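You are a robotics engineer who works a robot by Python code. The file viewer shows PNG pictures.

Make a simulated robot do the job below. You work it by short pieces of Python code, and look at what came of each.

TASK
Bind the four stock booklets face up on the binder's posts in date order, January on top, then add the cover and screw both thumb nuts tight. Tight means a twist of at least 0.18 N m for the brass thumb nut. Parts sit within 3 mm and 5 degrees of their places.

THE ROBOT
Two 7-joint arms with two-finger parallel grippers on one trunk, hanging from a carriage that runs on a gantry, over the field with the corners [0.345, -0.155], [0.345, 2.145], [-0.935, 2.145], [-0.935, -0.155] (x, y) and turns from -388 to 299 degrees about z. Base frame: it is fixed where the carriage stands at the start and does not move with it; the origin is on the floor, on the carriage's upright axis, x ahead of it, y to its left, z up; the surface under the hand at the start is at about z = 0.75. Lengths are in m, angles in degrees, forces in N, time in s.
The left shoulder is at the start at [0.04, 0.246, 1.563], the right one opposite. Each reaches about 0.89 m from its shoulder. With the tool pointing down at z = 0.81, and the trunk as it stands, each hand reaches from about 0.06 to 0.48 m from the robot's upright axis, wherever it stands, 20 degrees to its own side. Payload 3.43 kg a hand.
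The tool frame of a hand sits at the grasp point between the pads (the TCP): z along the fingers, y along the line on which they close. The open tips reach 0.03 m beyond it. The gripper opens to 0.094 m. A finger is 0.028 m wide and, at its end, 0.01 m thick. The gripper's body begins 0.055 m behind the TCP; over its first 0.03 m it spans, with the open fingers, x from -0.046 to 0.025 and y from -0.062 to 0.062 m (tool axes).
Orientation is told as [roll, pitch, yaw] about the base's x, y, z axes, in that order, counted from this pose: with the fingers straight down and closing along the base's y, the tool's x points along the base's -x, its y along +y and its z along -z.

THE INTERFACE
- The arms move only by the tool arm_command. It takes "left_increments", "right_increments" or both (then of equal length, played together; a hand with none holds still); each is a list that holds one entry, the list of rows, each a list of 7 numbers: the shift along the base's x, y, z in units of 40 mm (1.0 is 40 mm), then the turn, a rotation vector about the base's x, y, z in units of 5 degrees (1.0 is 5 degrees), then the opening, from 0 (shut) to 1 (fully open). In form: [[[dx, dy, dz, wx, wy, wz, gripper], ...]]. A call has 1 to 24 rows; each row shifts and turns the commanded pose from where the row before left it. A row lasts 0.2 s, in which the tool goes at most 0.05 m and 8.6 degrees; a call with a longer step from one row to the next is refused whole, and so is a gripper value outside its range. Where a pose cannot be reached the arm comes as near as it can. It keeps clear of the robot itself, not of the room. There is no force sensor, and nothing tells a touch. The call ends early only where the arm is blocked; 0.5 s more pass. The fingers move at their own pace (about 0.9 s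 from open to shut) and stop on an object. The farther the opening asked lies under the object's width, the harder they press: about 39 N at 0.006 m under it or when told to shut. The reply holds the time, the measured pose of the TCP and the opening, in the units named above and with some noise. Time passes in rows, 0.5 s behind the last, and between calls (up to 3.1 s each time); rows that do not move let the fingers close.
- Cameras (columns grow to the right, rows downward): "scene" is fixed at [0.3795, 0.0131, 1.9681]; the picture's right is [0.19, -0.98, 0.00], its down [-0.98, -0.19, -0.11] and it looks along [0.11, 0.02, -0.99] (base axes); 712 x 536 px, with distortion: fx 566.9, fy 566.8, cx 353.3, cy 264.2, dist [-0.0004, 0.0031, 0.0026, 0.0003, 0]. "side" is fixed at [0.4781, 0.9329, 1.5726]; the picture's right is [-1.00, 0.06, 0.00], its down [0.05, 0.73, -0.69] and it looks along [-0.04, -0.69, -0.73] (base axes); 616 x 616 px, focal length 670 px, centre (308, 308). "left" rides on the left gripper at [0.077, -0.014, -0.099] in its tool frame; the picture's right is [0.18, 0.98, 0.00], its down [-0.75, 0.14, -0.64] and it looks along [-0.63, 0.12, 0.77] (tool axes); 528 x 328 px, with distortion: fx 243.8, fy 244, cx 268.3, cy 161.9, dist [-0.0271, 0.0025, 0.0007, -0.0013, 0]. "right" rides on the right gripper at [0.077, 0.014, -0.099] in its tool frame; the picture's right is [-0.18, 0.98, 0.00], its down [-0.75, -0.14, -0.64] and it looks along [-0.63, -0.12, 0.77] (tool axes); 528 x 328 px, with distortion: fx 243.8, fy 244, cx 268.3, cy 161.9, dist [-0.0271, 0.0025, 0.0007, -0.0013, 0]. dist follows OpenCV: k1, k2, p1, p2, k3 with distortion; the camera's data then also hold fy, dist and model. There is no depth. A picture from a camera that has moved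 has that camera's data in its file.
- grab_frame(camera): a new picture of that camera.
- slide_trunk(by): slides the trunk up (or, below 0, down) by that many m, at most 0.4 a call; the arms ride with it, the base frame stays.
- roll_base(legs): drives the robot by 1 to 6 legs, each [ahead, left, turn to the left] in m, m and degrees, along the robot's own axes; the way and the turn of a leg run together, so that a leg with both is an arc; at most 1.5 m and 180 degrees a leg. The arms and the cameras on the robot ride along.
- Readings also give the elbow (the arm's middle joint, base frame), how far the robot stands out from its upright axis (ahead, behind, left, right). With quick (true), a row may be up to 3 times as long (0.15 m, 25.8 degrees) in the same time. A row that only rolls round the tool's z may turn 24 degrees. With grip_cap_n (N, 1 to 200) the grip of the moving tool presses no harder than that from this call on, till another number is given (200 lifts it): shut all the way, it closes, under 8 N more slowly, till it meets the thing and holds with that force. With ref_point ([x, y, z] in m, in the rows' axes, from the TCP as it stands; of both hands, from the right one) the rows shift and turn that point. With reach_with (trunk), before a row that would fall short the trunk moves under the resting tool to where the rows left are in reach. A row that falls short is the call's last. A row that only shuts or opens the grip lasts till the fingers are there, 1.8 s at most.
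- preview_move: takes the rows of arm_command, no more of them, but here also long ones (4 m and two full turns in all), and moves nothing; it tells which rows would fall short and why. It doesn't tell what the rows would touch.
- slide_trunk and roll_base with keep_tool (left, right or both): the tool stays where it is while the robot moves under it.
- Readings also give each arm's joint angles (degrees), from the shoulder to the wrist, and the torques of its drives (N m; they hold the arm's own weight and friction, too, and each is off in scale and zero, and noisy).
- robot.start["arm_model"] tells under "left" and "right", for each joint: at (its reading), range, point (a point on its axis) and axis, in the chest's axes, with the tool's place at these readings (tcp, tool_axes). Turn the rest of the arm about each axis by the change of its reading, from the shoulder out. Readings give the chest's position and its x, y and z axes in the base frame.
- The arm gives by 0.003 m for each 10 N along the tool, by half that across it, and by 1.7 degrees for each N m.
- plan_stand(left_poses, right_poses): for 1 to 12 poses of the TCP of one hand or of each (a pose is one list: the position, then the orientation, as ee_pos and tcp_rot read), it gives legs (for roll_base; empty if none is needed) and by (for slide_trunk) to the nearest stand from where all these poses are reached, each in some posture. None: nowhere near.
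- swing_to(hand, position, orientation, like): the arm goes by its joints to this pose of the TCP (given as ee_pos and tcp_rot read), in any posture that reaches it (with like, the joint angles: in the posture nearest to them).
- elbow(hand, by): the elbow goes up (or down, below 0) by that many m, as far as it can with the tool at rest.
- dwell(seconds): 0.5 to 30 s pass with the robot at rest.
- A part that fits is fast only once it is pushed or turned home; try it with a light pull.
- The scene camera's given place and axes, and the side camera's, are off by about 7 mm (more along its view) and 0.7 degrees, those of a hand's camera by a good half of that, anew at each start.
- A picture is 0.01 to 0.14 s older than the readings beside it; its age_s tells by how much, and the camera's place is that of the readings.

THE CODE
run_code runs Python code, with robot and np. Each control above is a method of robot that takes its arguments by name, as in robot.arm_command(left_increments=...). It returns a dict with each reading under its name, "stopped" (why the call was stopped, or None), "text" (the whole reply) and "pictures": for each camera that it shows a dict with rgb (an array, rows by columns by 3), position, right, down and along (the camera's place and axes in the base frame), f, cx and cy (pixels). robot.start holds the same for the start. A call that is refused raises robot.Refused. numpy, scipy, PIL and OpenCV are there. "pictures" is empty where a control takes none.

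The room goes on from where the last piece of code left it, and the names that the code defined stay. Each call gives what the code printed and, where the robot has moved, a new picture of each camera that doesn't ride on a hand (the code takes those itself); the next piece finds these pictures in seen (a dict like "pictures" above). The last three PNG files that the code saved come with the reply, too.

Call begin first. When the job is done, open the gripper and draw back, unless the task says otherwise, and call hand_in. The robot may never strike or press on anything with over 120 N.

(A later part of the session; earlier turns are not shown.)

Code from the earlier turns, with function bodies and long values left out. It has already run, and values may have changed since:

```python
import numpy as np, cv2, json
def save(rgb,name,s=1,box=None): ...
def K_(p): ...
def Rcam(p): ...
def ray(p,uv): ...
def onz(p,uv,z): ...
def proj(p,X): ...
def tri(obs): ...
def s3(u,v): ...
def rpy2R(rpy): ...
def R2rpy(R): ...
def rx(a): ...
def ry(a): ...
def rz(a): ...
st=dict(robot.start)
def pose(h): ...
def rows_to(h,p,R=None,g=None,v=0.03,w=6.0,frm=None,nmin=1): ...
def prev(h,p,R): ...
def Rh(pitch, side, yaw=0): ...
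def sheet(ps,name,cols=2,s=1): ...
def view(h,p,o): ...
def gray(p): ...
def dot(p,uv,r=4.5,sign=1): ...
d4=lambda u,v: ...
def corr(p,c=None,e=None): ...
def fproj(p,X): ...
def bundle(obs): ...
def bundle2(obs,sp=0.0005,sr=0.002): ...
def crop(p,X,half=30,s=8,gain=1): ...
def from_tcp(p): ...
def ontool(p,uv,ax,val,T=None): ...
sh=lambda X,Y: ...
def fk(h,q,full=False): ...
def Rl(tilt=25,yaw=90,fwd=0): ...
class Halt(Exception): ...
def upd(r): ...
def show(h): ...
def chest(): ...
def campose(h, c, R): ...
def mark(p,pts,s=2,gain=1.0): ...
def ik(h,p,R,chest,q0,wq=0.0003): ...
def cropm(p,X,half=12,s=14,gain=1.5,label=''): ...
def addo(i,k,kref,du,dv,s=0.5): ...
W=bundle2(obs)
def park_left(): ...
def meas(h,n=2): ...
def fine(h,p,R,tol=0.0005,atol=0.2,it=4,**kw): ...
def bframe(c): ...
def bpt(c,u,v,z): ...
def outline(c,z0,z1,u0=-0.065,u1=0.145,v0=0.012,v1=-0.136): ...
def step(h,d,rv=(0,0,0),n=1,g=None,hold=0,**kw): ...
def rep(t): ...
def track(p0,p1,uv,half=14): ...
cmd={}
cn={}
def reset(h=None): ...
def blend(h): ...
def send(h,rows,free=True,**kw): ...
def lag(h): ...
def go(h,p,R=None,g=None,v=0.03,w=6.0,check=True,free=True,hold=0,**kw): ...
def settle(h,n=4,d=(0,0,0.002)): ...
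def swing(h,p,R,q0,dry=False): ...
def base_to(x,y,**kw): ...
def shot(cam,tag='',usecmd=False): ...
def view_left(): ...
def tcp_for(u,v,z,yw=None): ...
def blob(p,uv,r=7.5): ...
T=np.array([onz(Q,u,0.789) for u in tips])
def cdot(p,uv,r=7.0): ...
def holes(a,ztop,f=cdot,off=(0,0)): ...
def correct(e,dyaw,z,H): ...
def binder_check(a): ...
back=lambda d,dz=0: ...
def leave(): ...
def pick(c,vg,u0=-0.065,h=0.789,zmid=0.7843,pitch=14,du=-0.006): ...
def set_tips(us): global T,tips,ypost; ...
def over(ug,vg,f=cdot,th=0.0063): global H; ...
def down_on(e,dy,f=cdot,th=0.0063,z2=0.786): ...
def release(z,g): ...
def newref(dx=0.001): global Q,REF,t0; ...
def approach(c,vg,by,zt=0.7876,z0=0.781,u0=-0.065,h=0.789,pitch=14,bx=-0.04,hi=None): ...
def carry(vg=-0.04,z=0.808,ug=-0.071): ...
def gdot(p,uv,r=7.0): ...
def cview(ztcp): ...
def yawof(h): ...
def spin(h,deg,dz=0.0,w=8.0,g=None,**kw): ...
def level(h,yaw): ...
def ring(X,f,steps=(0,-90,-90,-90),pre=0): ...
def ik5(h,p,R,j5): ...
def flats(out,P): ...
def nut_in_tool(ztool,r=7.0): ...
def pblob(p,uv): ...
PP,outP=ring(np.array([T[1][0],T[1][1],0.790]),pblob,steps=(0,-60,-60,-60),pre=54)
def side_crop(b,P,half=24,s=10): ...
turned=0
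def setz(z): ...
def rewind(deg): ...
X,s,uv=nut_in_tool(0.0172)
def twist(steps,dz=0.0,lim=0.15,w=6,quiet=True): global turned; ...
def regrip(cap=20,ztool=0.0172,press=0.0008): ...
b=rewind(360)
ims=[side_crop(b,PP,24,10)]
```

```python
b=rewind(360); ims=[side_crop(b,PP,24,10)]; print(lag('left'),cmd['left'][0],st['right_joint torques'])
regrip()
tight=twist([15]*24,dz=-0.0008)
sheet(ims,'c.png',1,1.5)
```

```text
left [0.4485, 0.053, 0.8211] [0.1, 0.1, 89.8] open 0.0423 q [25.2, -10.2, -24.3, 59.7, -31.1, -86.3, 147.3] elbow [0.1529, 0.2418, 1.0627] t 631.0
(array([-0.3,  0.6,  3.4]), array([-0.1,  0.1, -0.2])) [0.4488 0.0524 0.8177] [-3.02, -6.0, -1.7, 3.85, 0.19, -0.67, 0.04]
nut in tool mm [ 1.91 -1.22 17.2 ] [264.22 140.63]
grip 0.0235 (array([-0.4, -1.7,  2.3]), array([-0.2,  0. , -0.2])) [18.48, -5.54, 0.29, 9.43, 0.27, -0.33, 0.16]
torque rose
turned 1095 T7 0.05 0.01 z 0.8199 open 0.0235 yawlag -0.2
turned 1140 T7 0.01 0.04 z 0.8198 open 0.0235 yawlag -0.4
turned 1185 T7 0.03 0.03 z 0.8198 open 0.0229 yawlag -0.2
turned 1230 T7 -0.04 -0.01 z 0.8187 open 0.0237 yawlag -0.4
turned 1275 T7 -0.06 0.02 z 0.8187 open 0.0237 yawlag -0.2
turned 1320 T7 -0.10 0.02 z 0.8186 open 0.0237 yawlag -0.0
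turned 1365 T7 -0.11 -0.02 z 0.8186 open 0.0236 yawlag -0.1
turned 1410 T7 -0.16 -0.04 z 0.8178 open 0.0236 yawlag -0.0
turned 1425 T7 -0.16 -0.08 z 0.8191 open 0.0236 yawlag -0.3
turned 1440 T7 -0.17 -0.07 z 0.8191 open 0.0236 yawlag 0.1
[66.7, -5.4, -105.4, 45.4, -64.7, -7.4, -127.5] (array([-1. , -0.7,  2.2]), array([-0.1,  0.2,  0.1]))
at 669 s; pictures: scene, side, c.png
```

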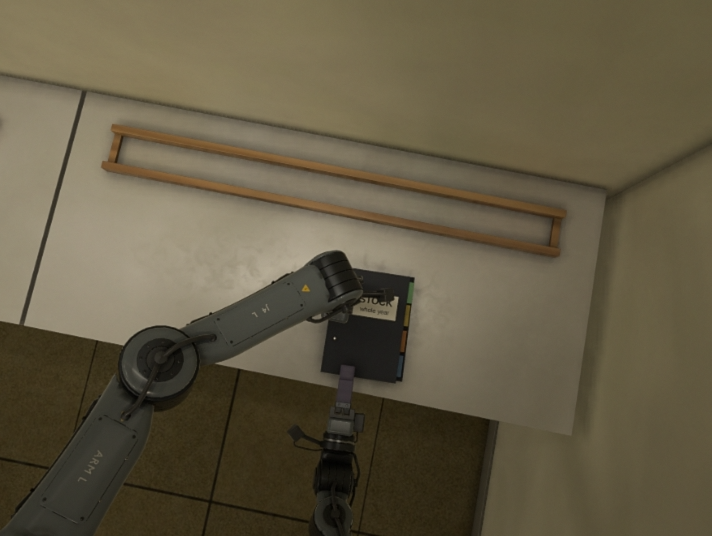

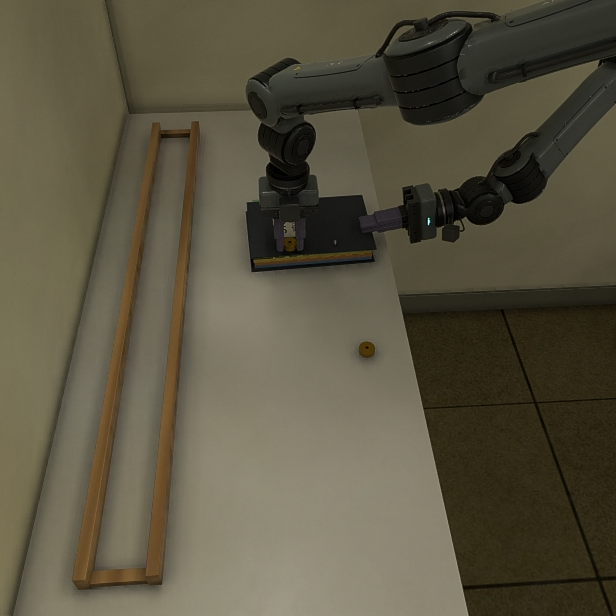

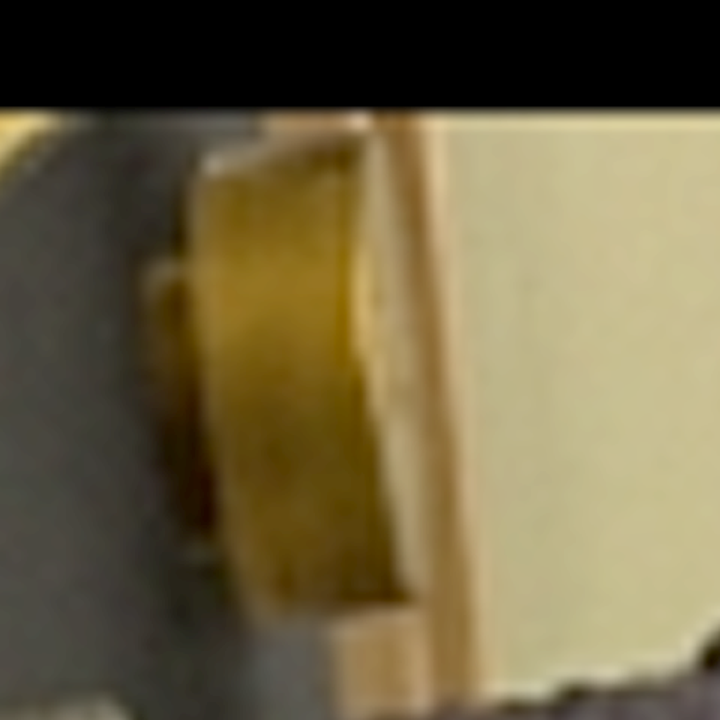

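```python
b=rewind(360); ims=[side_crop(b,PP,24,10)]; print(lag('left'),cmd['left'][0])
# re-estimate where the hand really is, then take the right gripping height
cmd['left']=(pose('left')[0],cmd['left'][1]); cn['left']=1; settle('left',6,(0,0,0.002))
p,R=cmd['left']; go('left',[p[0],p[1],0.8172],R,v=0.002,check=False)
regrip(cap=28,ztool=0.0180)
tight=twist([10]*18,dz=-0.0008,lim=0.26,quiet=False)
sheet(ims,'c.png',1,1.5)
```

```text
left [0.4501, 0.0523, 0.8194] [0.0, 0.3, 89.6] open 0.0423 q [25.6, -10.1, -24.6, 59.0, -30.7, -85.6, 146.9] elbow [0.1544, 0.2417, 1.0665] t 681.3
(array([0. , 0.3, 2.5]), array([-0.3,  0. , -0.4])) [0.4501 0.052  0.8169]
nut in tool mm [ 0.77  1.44 18.  ] [268.43 142.14]
grip 0.0235 (array([-0.7,  1.1,  0.1]), array([0.2, 0.2, 0.1])) [17.04, -8.51, 0.23, 9.29, -0.11, -0.05, 0.01]
torque rose
turned 1450 T7 -0.17 -0.06 z 0.8173 open 0.0235 yawlag -0.2
turned 1460 T7 -0.20 -0.06 z 0.8172 open 0.0235 yawlag -0.1
turned 1470 T7 -0.20 -0.09 z 0.8172 open 0.0235 yawlag -0.0
turned 1480 T7 -0.23 -0.09 z 0.8172 open 0.0235 yawlag 0.3
turned 1490 T7 -0.27 -0.20 z 0.8167 open 0.0241 yawlag 0.5
[32.6, -8.2, -28.2, 51.0, -54.0, -79.5, 122.3] (array([-0.5, -0.3, -0.4]), array([0.3, 0.3, 0.5]))
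at 696 s; pictures: scene, side, c.png
```

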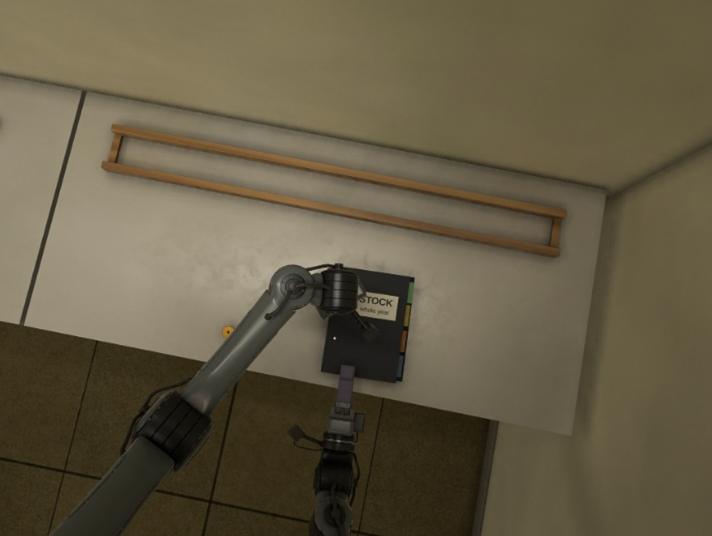

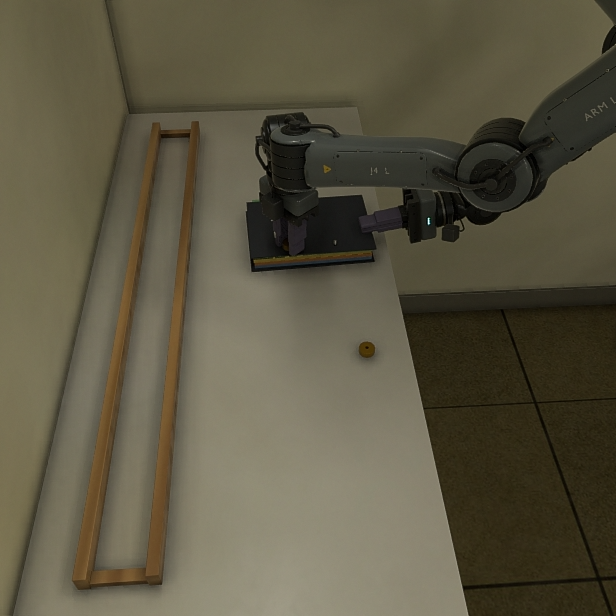

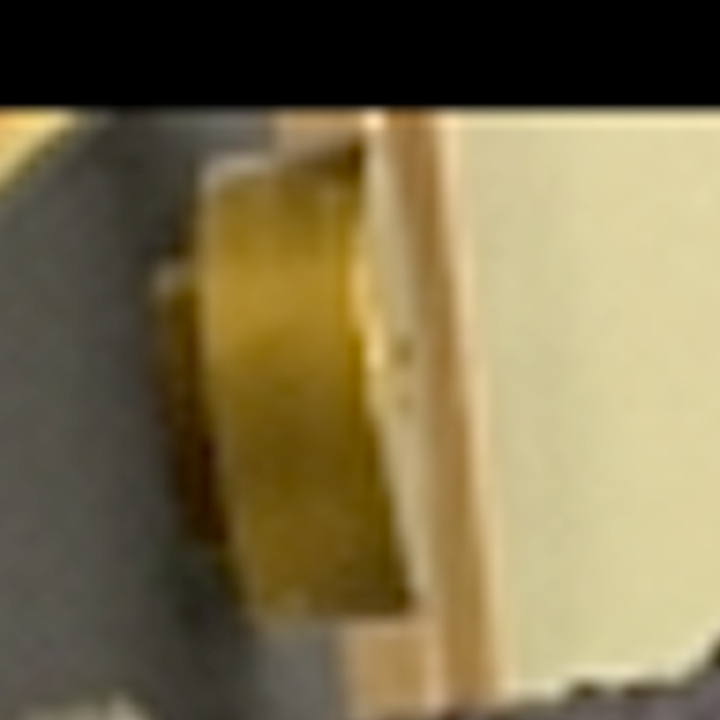

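```python
def nut_phase():
    s=shot('left',usecmd=True); t,R=s['tcp']; P=t+R@[0,0,0.018]; uv=dot(s,fproj(corr(s),P)[0],7.0)
    return flats([(s,uv)],P),s,uv
step('left',(0,0,0),g=0.42,hold=2); upd(robot.dwell(seconds=0.5)); print('free T7',st['left_joint torques'][6],yawof('left'))
f0,s,uv=nut_phase(); print('flats at',f0,'hand',yawof('left')%30)
d=(f0-yawof('left')+15)%30-15; spin('left',d+30); regrip(cap=200,ztool=0.018)
tight=twist([5]*8,dz=0,lim=0.36,quiet=False)
```

```text
free T7 0.01 40.025016350569175
r 0.0132 amp 0.0001 vertex at 8.3
flats at 23.308873576931845 hand 10.025016350569175
nut in tool mm [ 0.09 -0.37 18.  ] [265.14 142.61]
grip 0.0245 (array([0. , 0.5, 1.2]), array([-0. ,  0.2, -0.1])) [17.63, -7.15, -0.2, 9.17, 0.07, -0.08, 0.14]
torque rose
turned 1495 T7 -0.36 -0.39 z 0.8183 open 0.0246 yawlag 0.7
[27.3, -9.6, -24.8, 56.9, -38.0, -84.6, 143.3] (array([0.1, 0.4, 1.2]), array([0.1, 0.2, 0.7]))
at 702 s; pictures: scene, side
```

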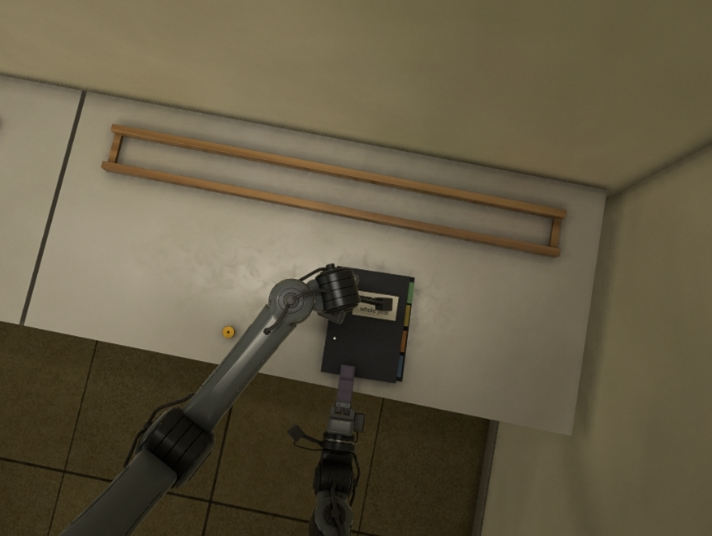

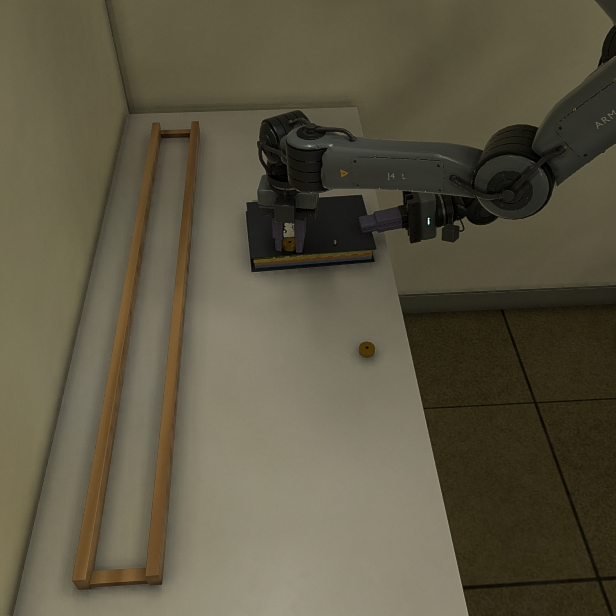

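```python
upd(robot.dwell(seconds=1.0)); print('held T7',st['left_joint torques'][6],lag('left'))
step('left',(0,0,0),g=0.5,hold=2); print('free T7',st['left_joint torques'][6])
cmd['left']=(pose('left')[0],cmd['left'][1]); cn['left']=2
p,R=cmd['left']; go('left',[p[0],p[1],0.87],R,v=0.012)
b=shot('right'); im1=side_crop(b,PP,24,10)
go('left',[W['nB'][0]+0.03,W['nB'][1]-0.05,0.87],rpy2R([0,0,69])); go('left',[W['nB'][0],W['nB'][1],0.84],rpy2R([0,0,69]),v=0.015); settle('left',4); show('left')
s=shot('left',usecmd=True); uv=dot(s,fproj(corr(s),W['nB'])[0]); PB=onz(corr(s),uv,0.7653); print(PB)
save(mark(s,[PB],2),'l.png'); sheet([im1],'c.png',1,1.5); print(st['right_joint torques'],lag('right'))
```

```text
held T7 -0.33 (array([0.1, 0.4, 1.2]), array([0.1, 0.2, 0.7]))
free T7 0.06
Traceback (most recent call last):
  File "code92", line 7, in <module>
    go('left',[W['nB'][0]+0.03,W['nB'][1]-0.05,0.87],rpy2R([0,0,69])); go('left',[W['nB'][0],W['nB'][1],0.84],rpy2R([0,0,69]),v=0.015); settle('left',4); show('left')
    ~~^^^^^^^^^^^^^^^^^^^^^^^^^^^^^^^^^^^^^^^^^^^^^^^^^^^^^^^^^^^^^^^
  File "code32", line 31, in go
    if 'every row is in reach' not in t: raise Halt('preview: '+t)
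                                         ^^^^^^^^^^^^^^^^^^^^^^^^^
Halt: preview: left hand would fall short: row 1 (row 1: the arm would meet the robot's body; short by 0.153 m and 8.0 degrees; another posture of the arm reaches the last pose; with reach_with the robot looks for a place from which the rows are in reach)
at 706 s; pictures: scene, side
```

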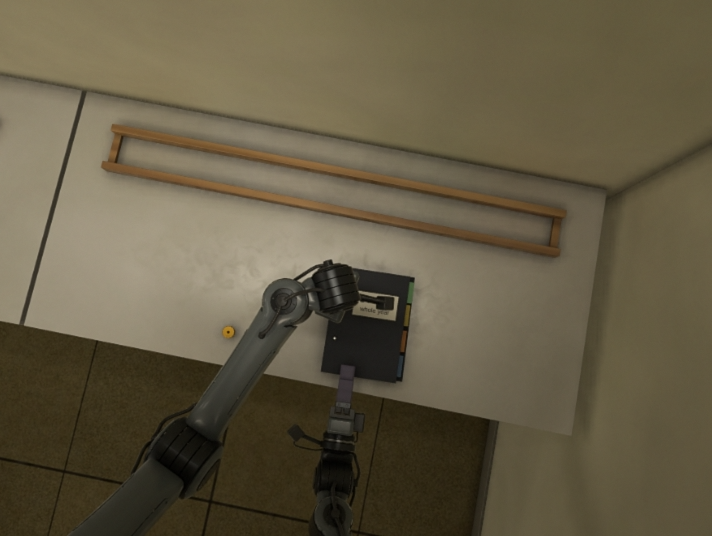

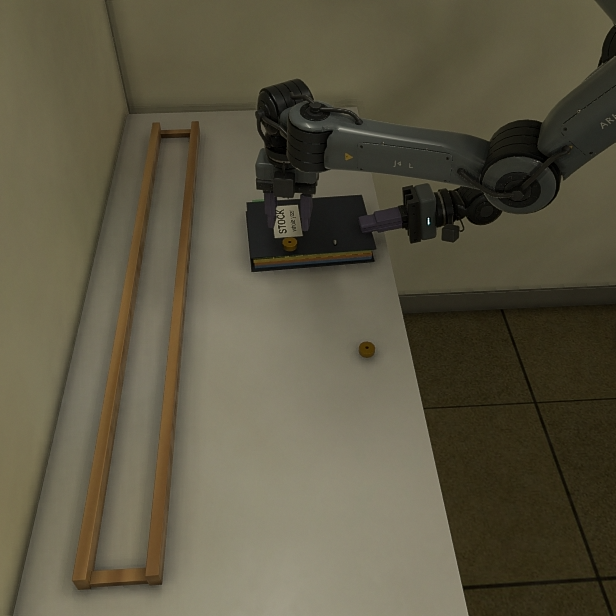

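```python
print(prev('left',[0.46,0.27,0.86],rpy2R([0,0,99])))
go('left',[0.46,0.27,0.86],rpy2R([0,0,99])); show('left')
print(prev('left',[W['nB'][0],W['nB'][1],0.835],rpy2R([0,0,99])))
go('left',[W['nB'][0],W['nB'][1],0.835],rpy2R([0,0,99]),v=0.02); settle('left',4); show('left')
s=shot('left',usecmd=True); uv=dot(s,fproj(corr(s),W['nB'])[0]); PB=onz(corr(s),uv,0.7653); print(PB)
save(mark(s,[PB],2),'l.png'); sheet([im1],'c.png',1,1.5); print(st['right_joint torques'],lag('right'))
```

```text
every row is in reach
left [0.4587, 0.2706, 0.86] [0.1, 0.0, 98.6] open 0.0467 q [16.6, -4.6, 6.9, 80.8, -42.2, -99.3, 135.4] elbow [0.1134, 0.2923, 1.0367] t 708.1
every row is in reach
left [0.3376, 0.2717, 0.8361] [0.2, -0.2, 99.2] open 0.0467 q [-3.8, -7.3, 8.3, 101.1, -47.1, -99.4, 137.3] elbow [-0.0032, 0.2771, 1.0141] t 712.5
[0.3392 0.2697 0.7653]
[-2.0, -6.23, -1.96, 3.78, 0.14, -0.81, 0.1] (array([1.8, 0.5, 2.9]), array([ 0.2, -0.9, -0. ]))
at 713 s; pictures: scene, side, l.png, c.png
```

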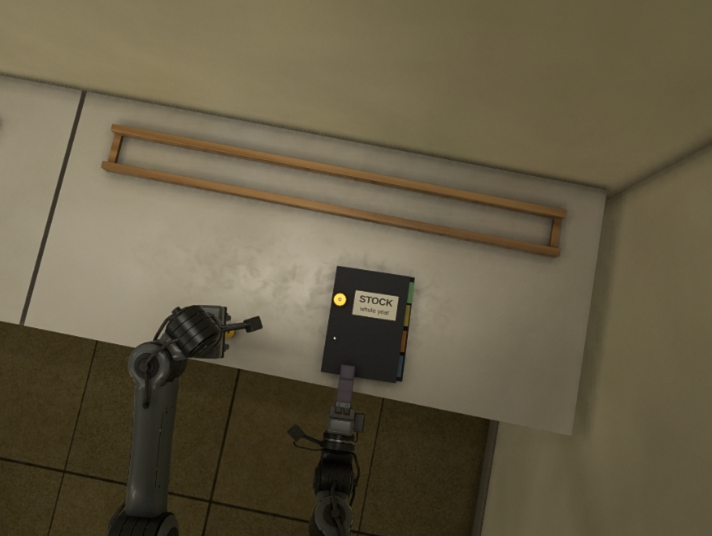

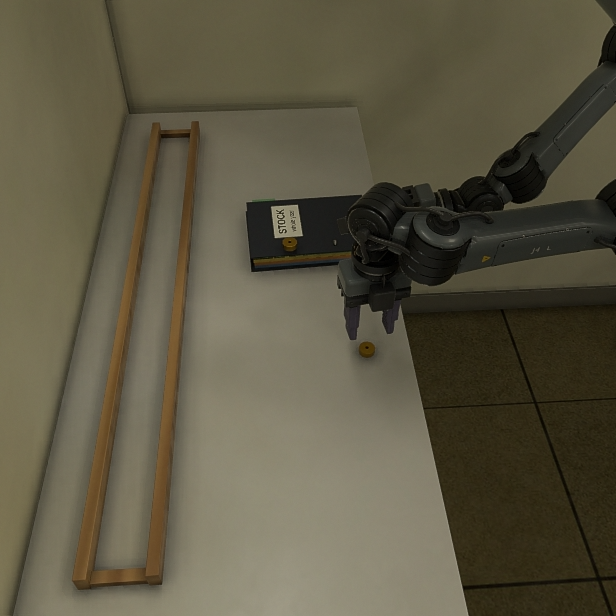

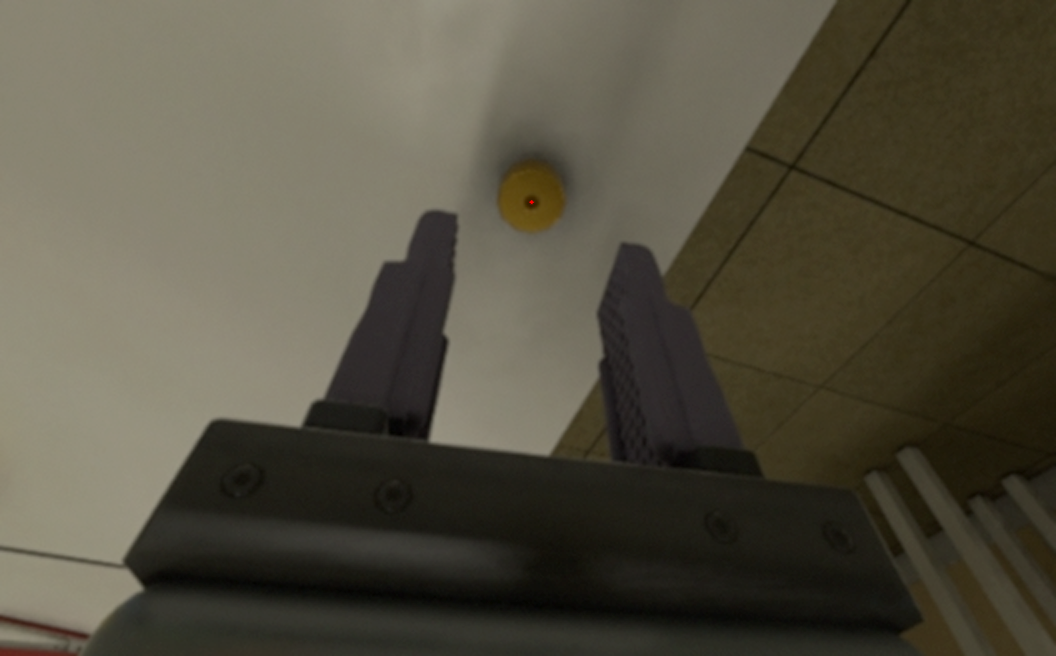

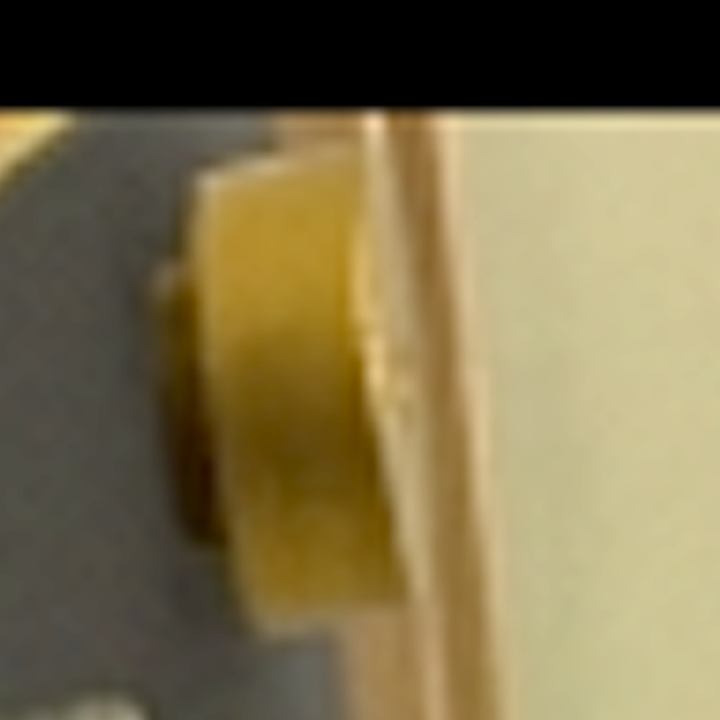

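```python
go('left',[PB[0],PB[1],0.812],v=0.008); settle('left',4); go('left',[PB[0],PB[1],0.802],v=0.005); upd(robot.dwell(seconds=0.5))
X,s,uv=nut_in_tool(0.802-0.7653,6.5); assert np.hypot(X[0],X[1])<0.004
fl=(flats([(s,uv)],PB)+15)%30; yg=99+(fl-99+15)%30-15; print('grip yaw',yg)
p,R=cmd['left']; p=p+R@[X[0],X[1],0]; p[2]=0.792
go('left',p,rpy2R([0,0,yg]),v=0.004); upd(robot.dwell(seconds=0.5))
X,s,uv=nut_in_tool(0.792-0.7653); assert np.hypot(X[0],X[1])<0.002
p,R=cmd['left']; p=p+R@[X[0]*0.7,X[1]*0.7,0]; p[2]=0.7822
go('left',p,R,v=0.004,free=False); upd(robot.dwell(seconds=0.5)); print(lag('left'))
X,s0,uv0=nut_in_tool(0.7822-0.7653); assert np.hypot(X[0],X[1])<0.0015
step('left',(0,0,0),g=0.0,hold=3,grip_cap_n=28); print(st['left_opening'],lag('left'))
X,s1,uv1=nut_in_tool(0.0169)
go('left',p+[0,0,0.02],v=0.006); go('left',p+[0,0,0.075],v=0.02); print(st['left_opening'])
X,s2,uv2=nut_in_tool(0.0169); NUTX=X.copy()
sheet([cropm(s,uv0,40,6) for s in(s0,s1,s2)],'c.png',3)
```

```text
nut in tool mm [ 0.32  0.32 36.7 ] [266.46 125.49]
r 0.0123 amp 0.0001 vertex at 19.8
grip yaw 109.84522525210802
nut in tool mm [-0.81 -0.48 26.7 ] [264.79 135.49]
(array([0.4, 0.4, 0.2]), array([-0. ,  0.3, -0.1]))
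nut in tool mm [ 0.32 -0.25 16.9 ] [265.39 143.44]
0.0242 (array([ 0.7,  0.2, -0.3]), array([ 0. ,  0.2, -0.1]))
nut in tool mm [ 0.05  0.17 16.9 ] [266.03 143.92]
0.0242
nut in tool mm [ 0.03  0.15 16.9 ] [265.99 143.94]
at 725 s; pictures: scene, side, c.png
```

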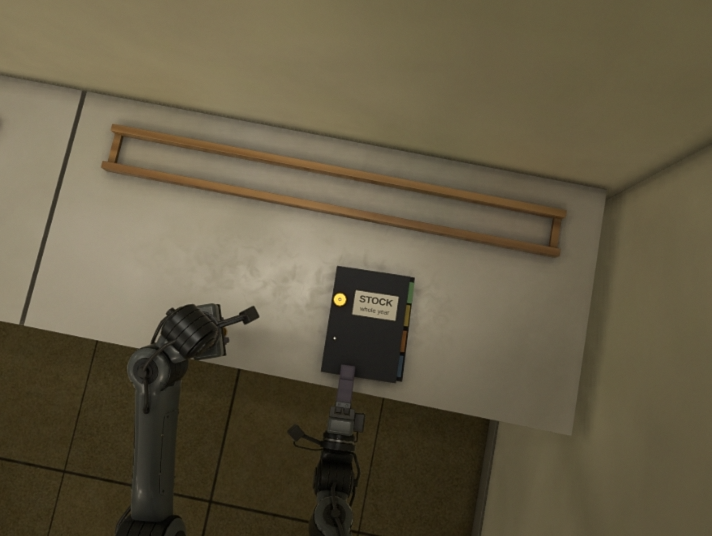

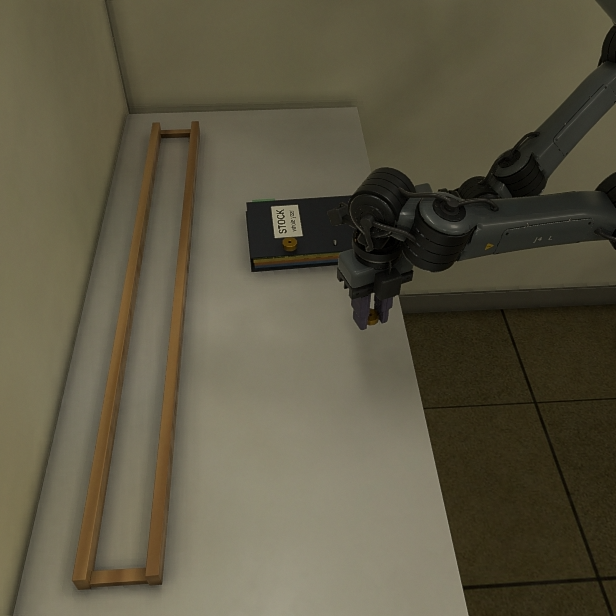

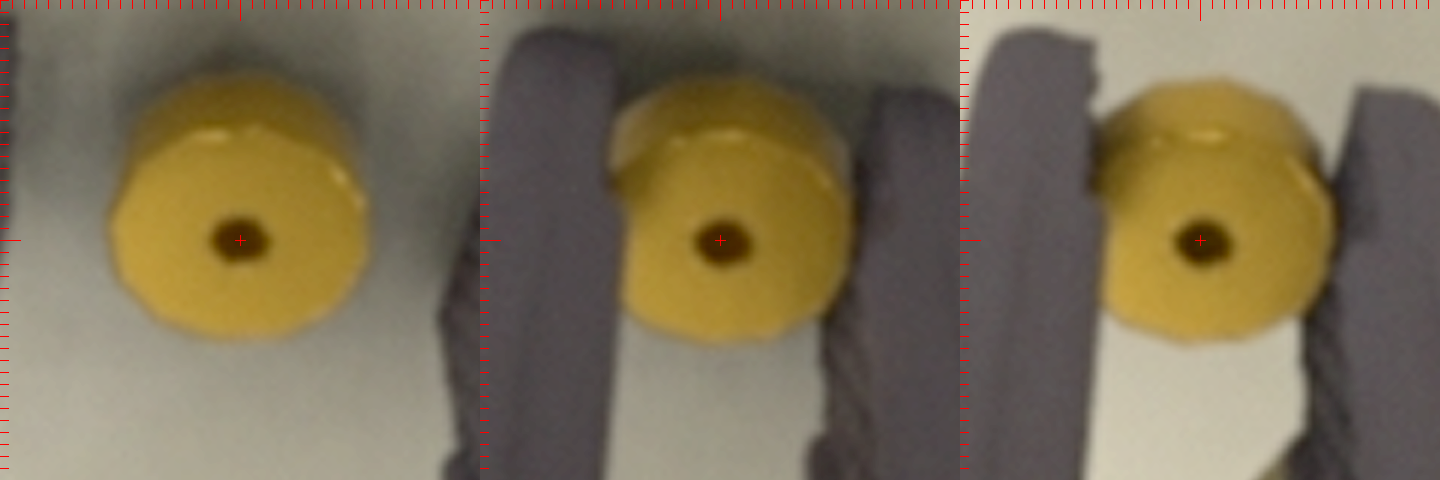

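```python
ZN=0.0322; show('left')
P2=np.array([T[0][0]+0.0015,T[0][1]+0.0003,0.7909])
print(prev('left',[P2[0],P2[1]+0.06,0.858],rpy2R([0,0,110]))); print(prev('left',[P2[0],P2[1],0.858],rpy2R([0,0,110])))
go('left',[P2[0],P2[1]+0.06,0.86],rpy2R([0,0,110]),v=0.02); show('left')
go('left',[P2[0],P2[1],0.857],rpy2R([0,0,110]),v=0.012); show('left')
s=shot('left',usecmd=True); save(mark(s,[P2],2,1.3),'l.png'); print(st['right_joint torques'],lag('right'))
```

```text
left [0.3379, 0.2705, 0.8575] [0.2, -0.1, 109.8] open 0.0242 q [-4.1, -9.5, 8.7, 104.9, -42.9, -102.9, 142.8] elbow [-0.0053, 0.2678, 1.0177] t 724.8
every row is in reach
every row is in reach
left [0.3682, 0.1081, 0.8593] [0.0, 0.0, 109.9] open 0.0242 q [5.6, -6.7, -20.5, 91.9, -24.0, -100.5, 154.9] elbow [0.05, 0.2649, 1.0187] t 727.0
left [0.3684, 0.0485, 0.8555] [-0.4, -0.1, 109.9] open 0.0242 q [9.9, -7.7, -31.3, 85.5, -12.1, -98.0, 154.1] elbow [0.0711, 0.255, 1.0275] t 728.6
[-2.17, -5.88, -2.15, 3.76, 0.24, -0.83, 0.08] (array([1.8, 0.4, 2.9]), array([ 0.2, -0.8,  0.1]))
at 729 s; pictures: scene, side, l.png
```

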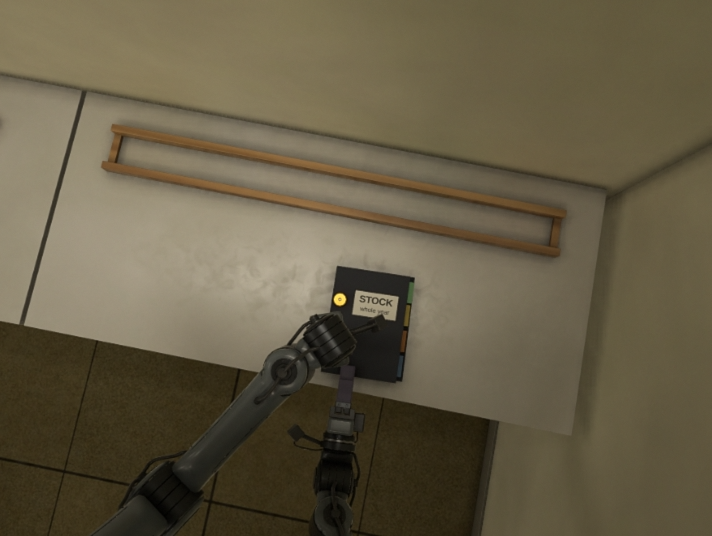

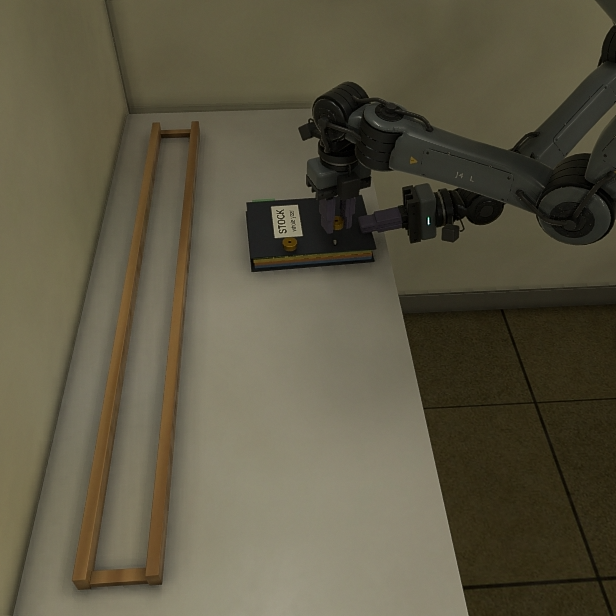

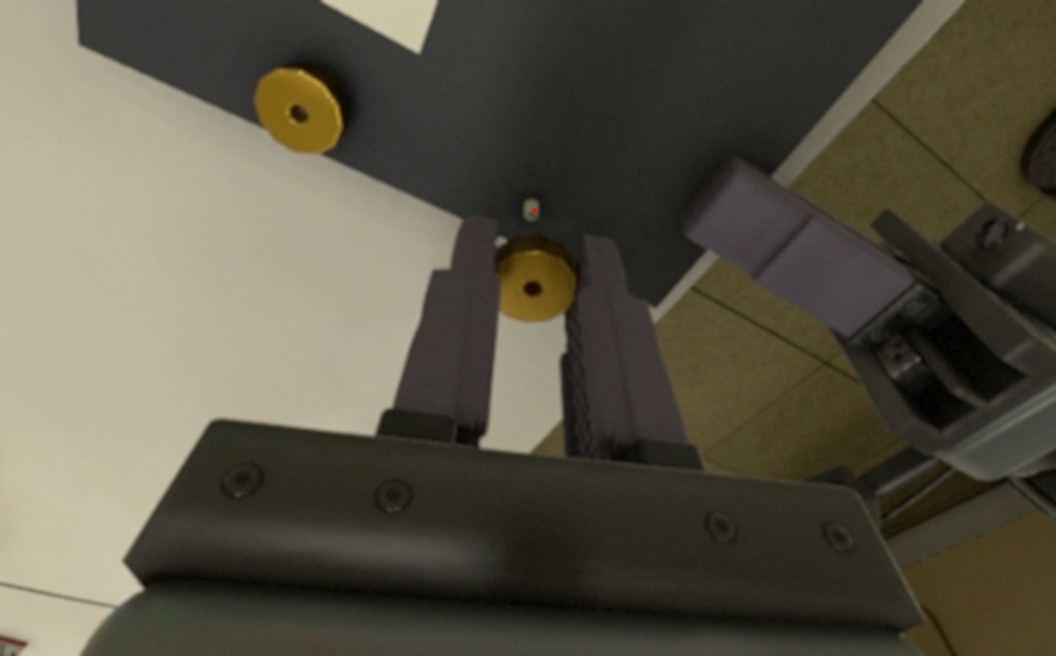

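```python
rows=[[0,0,-0.04/0.04,0,0,0,0]]+[[0,0,0,0,0,-6.,0]]*12
print(robot.preview_move(left_increments=[rows])['text'])
print(robot.preview_move(left_increments=[rows[1:7]])['text'])
t=robot.preview_move(left_increments=[rows[1:7]])['text']
if 'every row' in t:
    PP2,outP=ring(P2,pblob,steps=(0,-60,-60,-60))
    sheet([cropm(s,uv,14,13,2.0) for s,uv in outP],'c.png',4); print(st['right_joint torques'],lag('right'))
    for s,uv in outP: print(round(R2rpy(s['tcp'][1])[2]),(ontool(s,uv,2,s['tcp'][0][2]-PP2[2])*1e3).round(2))
```

```text
every row is in reach
every row is in reach
110 [9.9, -7.7, -31.2, 85.6, -12.1, -98.0, 154.1] (array([-0.1,  1.4, -1.3]), array([-0. , -0.2, -0.1])) [265.54 103.96]
50 [10.0, -9.5, -26.4, 84.5, -28.5, -98.4, 106.0] (array([-1. , -0.4, -0.7]), array([-0.1, -0.3, -0.2])) [264.94 104.79]
-10 [9.9, -9.9, -25.7, 84.3, -29.3, -98.5, 46.5] (array([-1.2, -1. , -0.7]), array([-0.4, -0. ,  0. ])) [266.91 105.99]
-70 [9.8, -9.8, -25.9, 84.5, -29.0, -98.5, -14.2] (array([ 0.3,  0.4, -0.4]), array([-0.3, -0.1, -0.4])) [268.06 105.34]
point [0.3698 0.0473 0.7905] from axis mm [  1.21  -0.13 -66.32] [array([-0.5, -0.1]), array([0.1, 0.3]), array([-0.4,  0.1]), array([-0.6, -0.3])]
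[-2.22, -5.97, -2.03, 4.31, 0.23, -0.74, 0.07] (array([1.8, 0.4, 2.9]), array([ 0.2, -0.8,  0.1]))
110 [ 0.41 -0.46 66.32]
50 [-0.32 -0.77 66.32]
-10 [-1.    0.82 66.32]
-70 [-0.33  1.56 66.32]
at 737 s; pictures: scene, side, c.png
```

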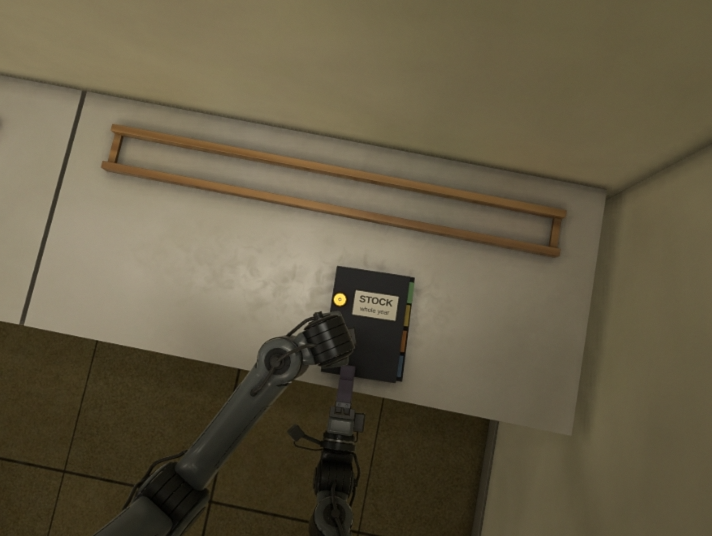

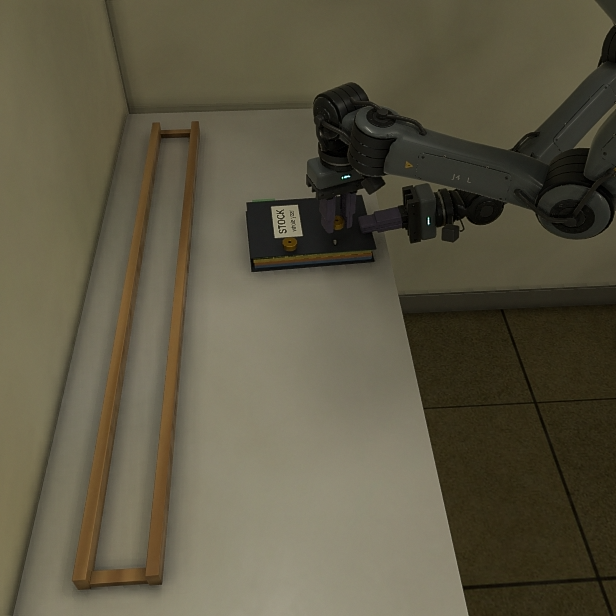

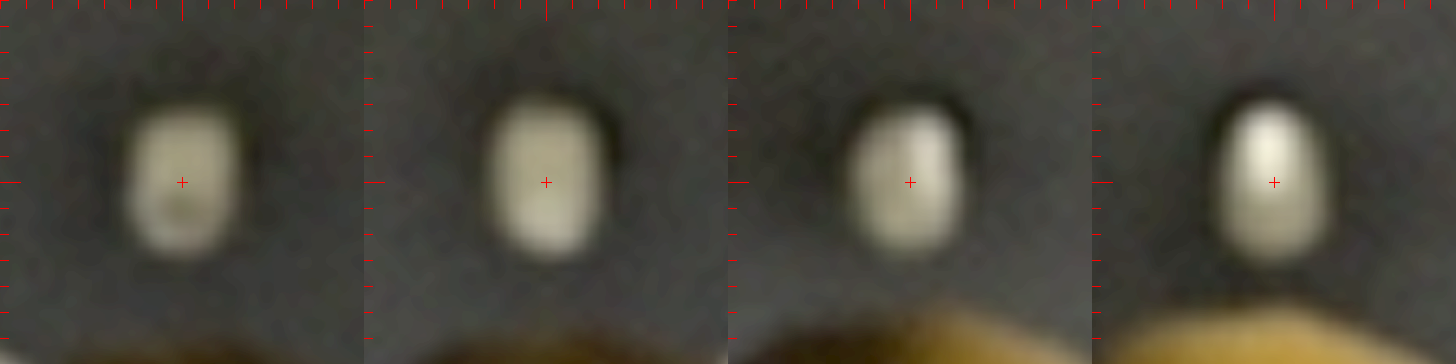

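```python
spin('left',170); show('left')
Rn=rpy2R([0,0,100]); pn=PP2-Rn@[NUTX[0],NUTX[1],0]
go('left',[pn[0],pn[1],0.862],Rn,free=False); go('left',[pn[0],pn[1],0.857],Rn,free=False); upd(robot.dwell(seconds=0.5))
s=shot('left',usecmd=True); uv=pblob(s,fproj(corr(s),PP2)[0]); Xp=ontool(s,uv,2,0.857-PP2[2]); print('post in tool',(Xp*1e3).round(2),lag('left'))
assert np.hypot(Xp[0],Xp[1])<0.0015
pn=pn+Rn@[(Xp[0]-NUTX[0])*0.4,(Xp[1]-NUTX[1])*0.8,0]
go('left',[pn[0],pn[1],0.8285],Rn,v=0.006,free=False); upd(robot.dwell(seconds=0.5)); print(lag('left'))
b=shot('right'); s=shot('left',usecmd=True)
sheet([side_crop(b,PP2,32,7.5),crop(s,[265,135],40,6,1.6)],'c.png',2,1.5); save(mark(b,[],2,1.3),'r.png')
```

```text
left [0.3687, 0.0477, 0.856] [-0.2, -0.1, 100.1] open 0.0242 q [15.6, -6.2, -47.4, 81.1, 49.1, -99.4, 98.8] elbow [0.0967, 0.2562, 1.032] t 741.3
post in tool [-0.64  0.64 66.47] (array([-1. ,  0.1,  0. ]), array([ 0.1, -0.2, -0.1]))
(array([-0.9, -0.8, -1. ]), array([ 0.1, -0.2, -0.1]))
at 745 s; pictures: scene, side, c.png, r.png
```

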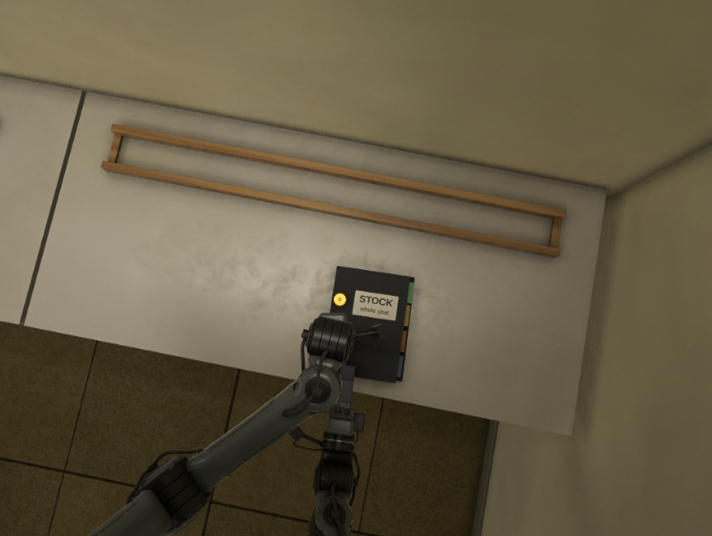

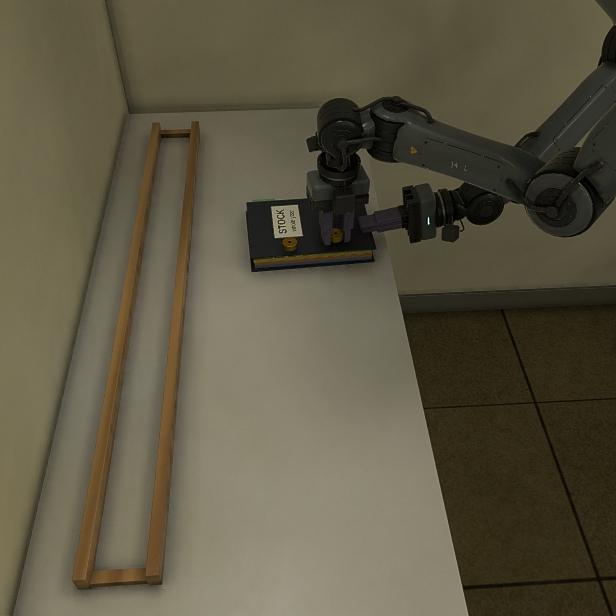

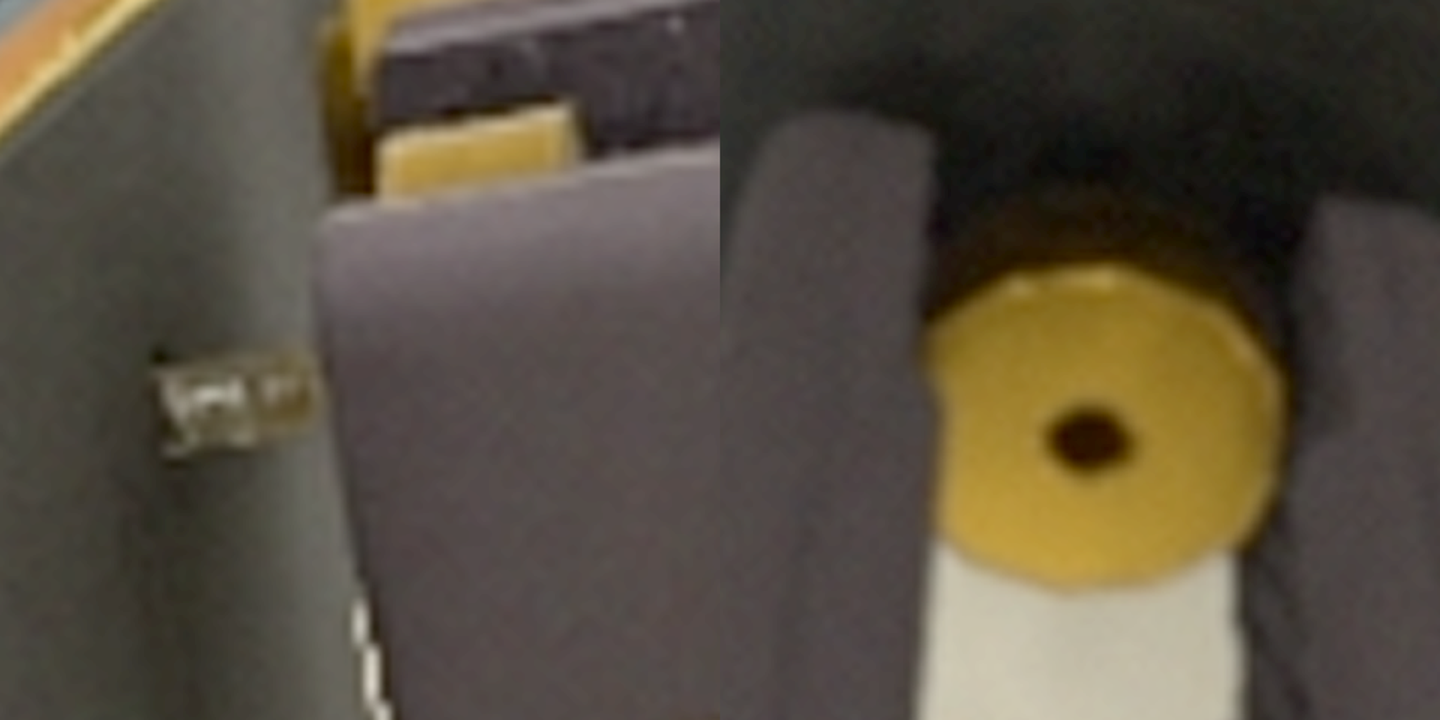

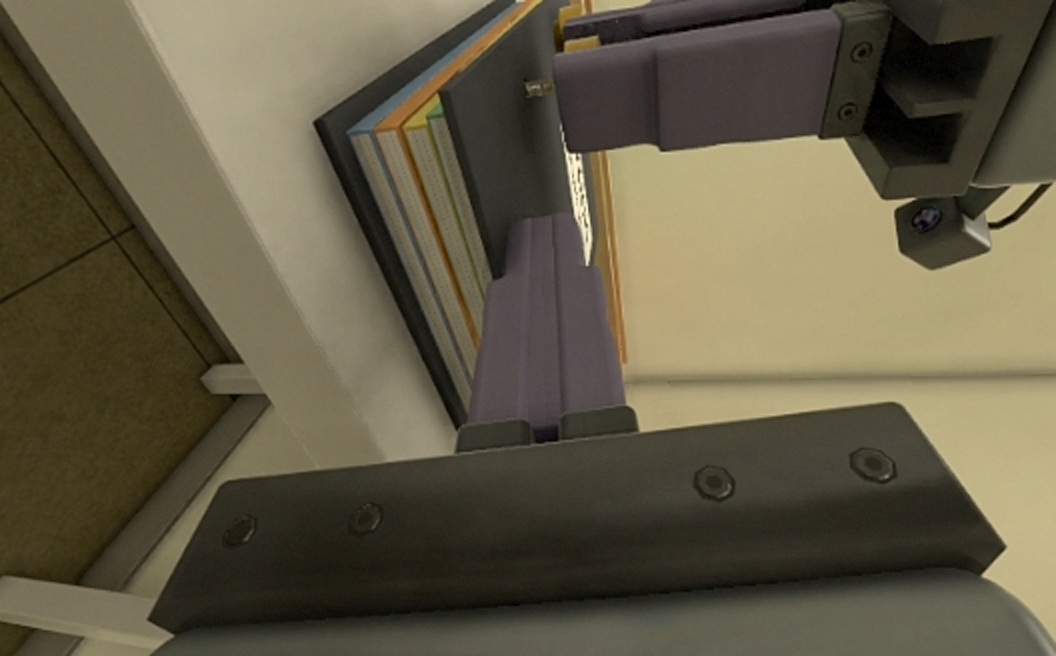

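```python
bp=b; uvf=np.array([848/2,111/2]); Xf=cmd['left'][0]+cmd['left'][1]@[0.008,0.028,-0.05]; Jz=fproj(corr(b),Xf+[0,0,0.001])[0]-fproj(corr(b),Xf)[0]; print(Jz)
tot=0; ims=[]
for z in(0.8272,0.826,0.8248,0.8236,0.8224,0.8212,0.820,0.8188,0.8176):
    go('left',[pn[0],pn[1],z],Rn,v=0.002,free=False,check=False); upd(robot.dwell(seconds=0.5)); b=shot('right')
    u2=track(bp,b,uvf,9); tot+=(u2-uvf)@Jz/(Jz@Jz); uvf=u2; bp=b
    print(z,'cmd dz',round((z-0.8285)*1e3,1),'seen',round(tot,2),*lag('left'),st['left_joint torques'][3:])
    if tot-(z-0.8285)*1e3>1.4: break
X,s,uv=nut_in_tool(0.0169)
sheet([side_crop(b,PP2,32,7.5),crop(s,[265,135],40,6,1.6)],'c.png',2,1.5)
```

```text
[ 2.0379 -0.2472]
0.8272 cmd dz -1.3 seen -1.19 [ 0.   0.6 -0.4] [ 0.1 -0.2 -0.1] [9.38, 0.05, -0.02, 0.08]
0.826 cmd dz -2.5 seen -2.25 [-0.5 -2.4 -0.4] [ 0.1 -0.2 -0.1] [9.41, 0.08, 0.0, 0.05]
0.8248 cmd dz -3.7 seen -2.87 [-0.9 -0.6  0.5] [ 0.1 -0.2 -0.1] [9.56, 0.05, -0.03, 0.07]
0.8236 cmd dz -4.9 seen -4.08 [ 0.2 -0.4 -1. ] [ 0.1 -0.2 -0.1] [9.34, 0.07, -0.01, 0.06]
0.8224 cmd dz -6.1 seen -5.8 [-0.3 -0.4 -0.7] [ 0.  -0.2 -0.3] [9.58, 0.05, 0.0, 0.05]
0.8212 cmd dz -7.3 seen -6.65 [-1.3  0.3 -0.9] [ 0.  -0.2 -0.3] [9.61, 0.15, -0.07, 0.04]
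0.82 cmd dz -8.5 seen -8.19 [ 0.1 -0.3  0. ] [ 0.1 -0.2 -0.3] [9.71, 0.02, -0.25, 0.07]
0.8188 cmd dz -9.7 seen -8.21 [ 0.  -0.3  1.2] [ 0.1 -0.2 -0.3] [8.62, -0.03, -0.22, 0.1]
nut in tool mm [ 0.3   0.18 16.9 ] [266.13 143.58]
at 753 s; pictures: scene, side, c.png
```

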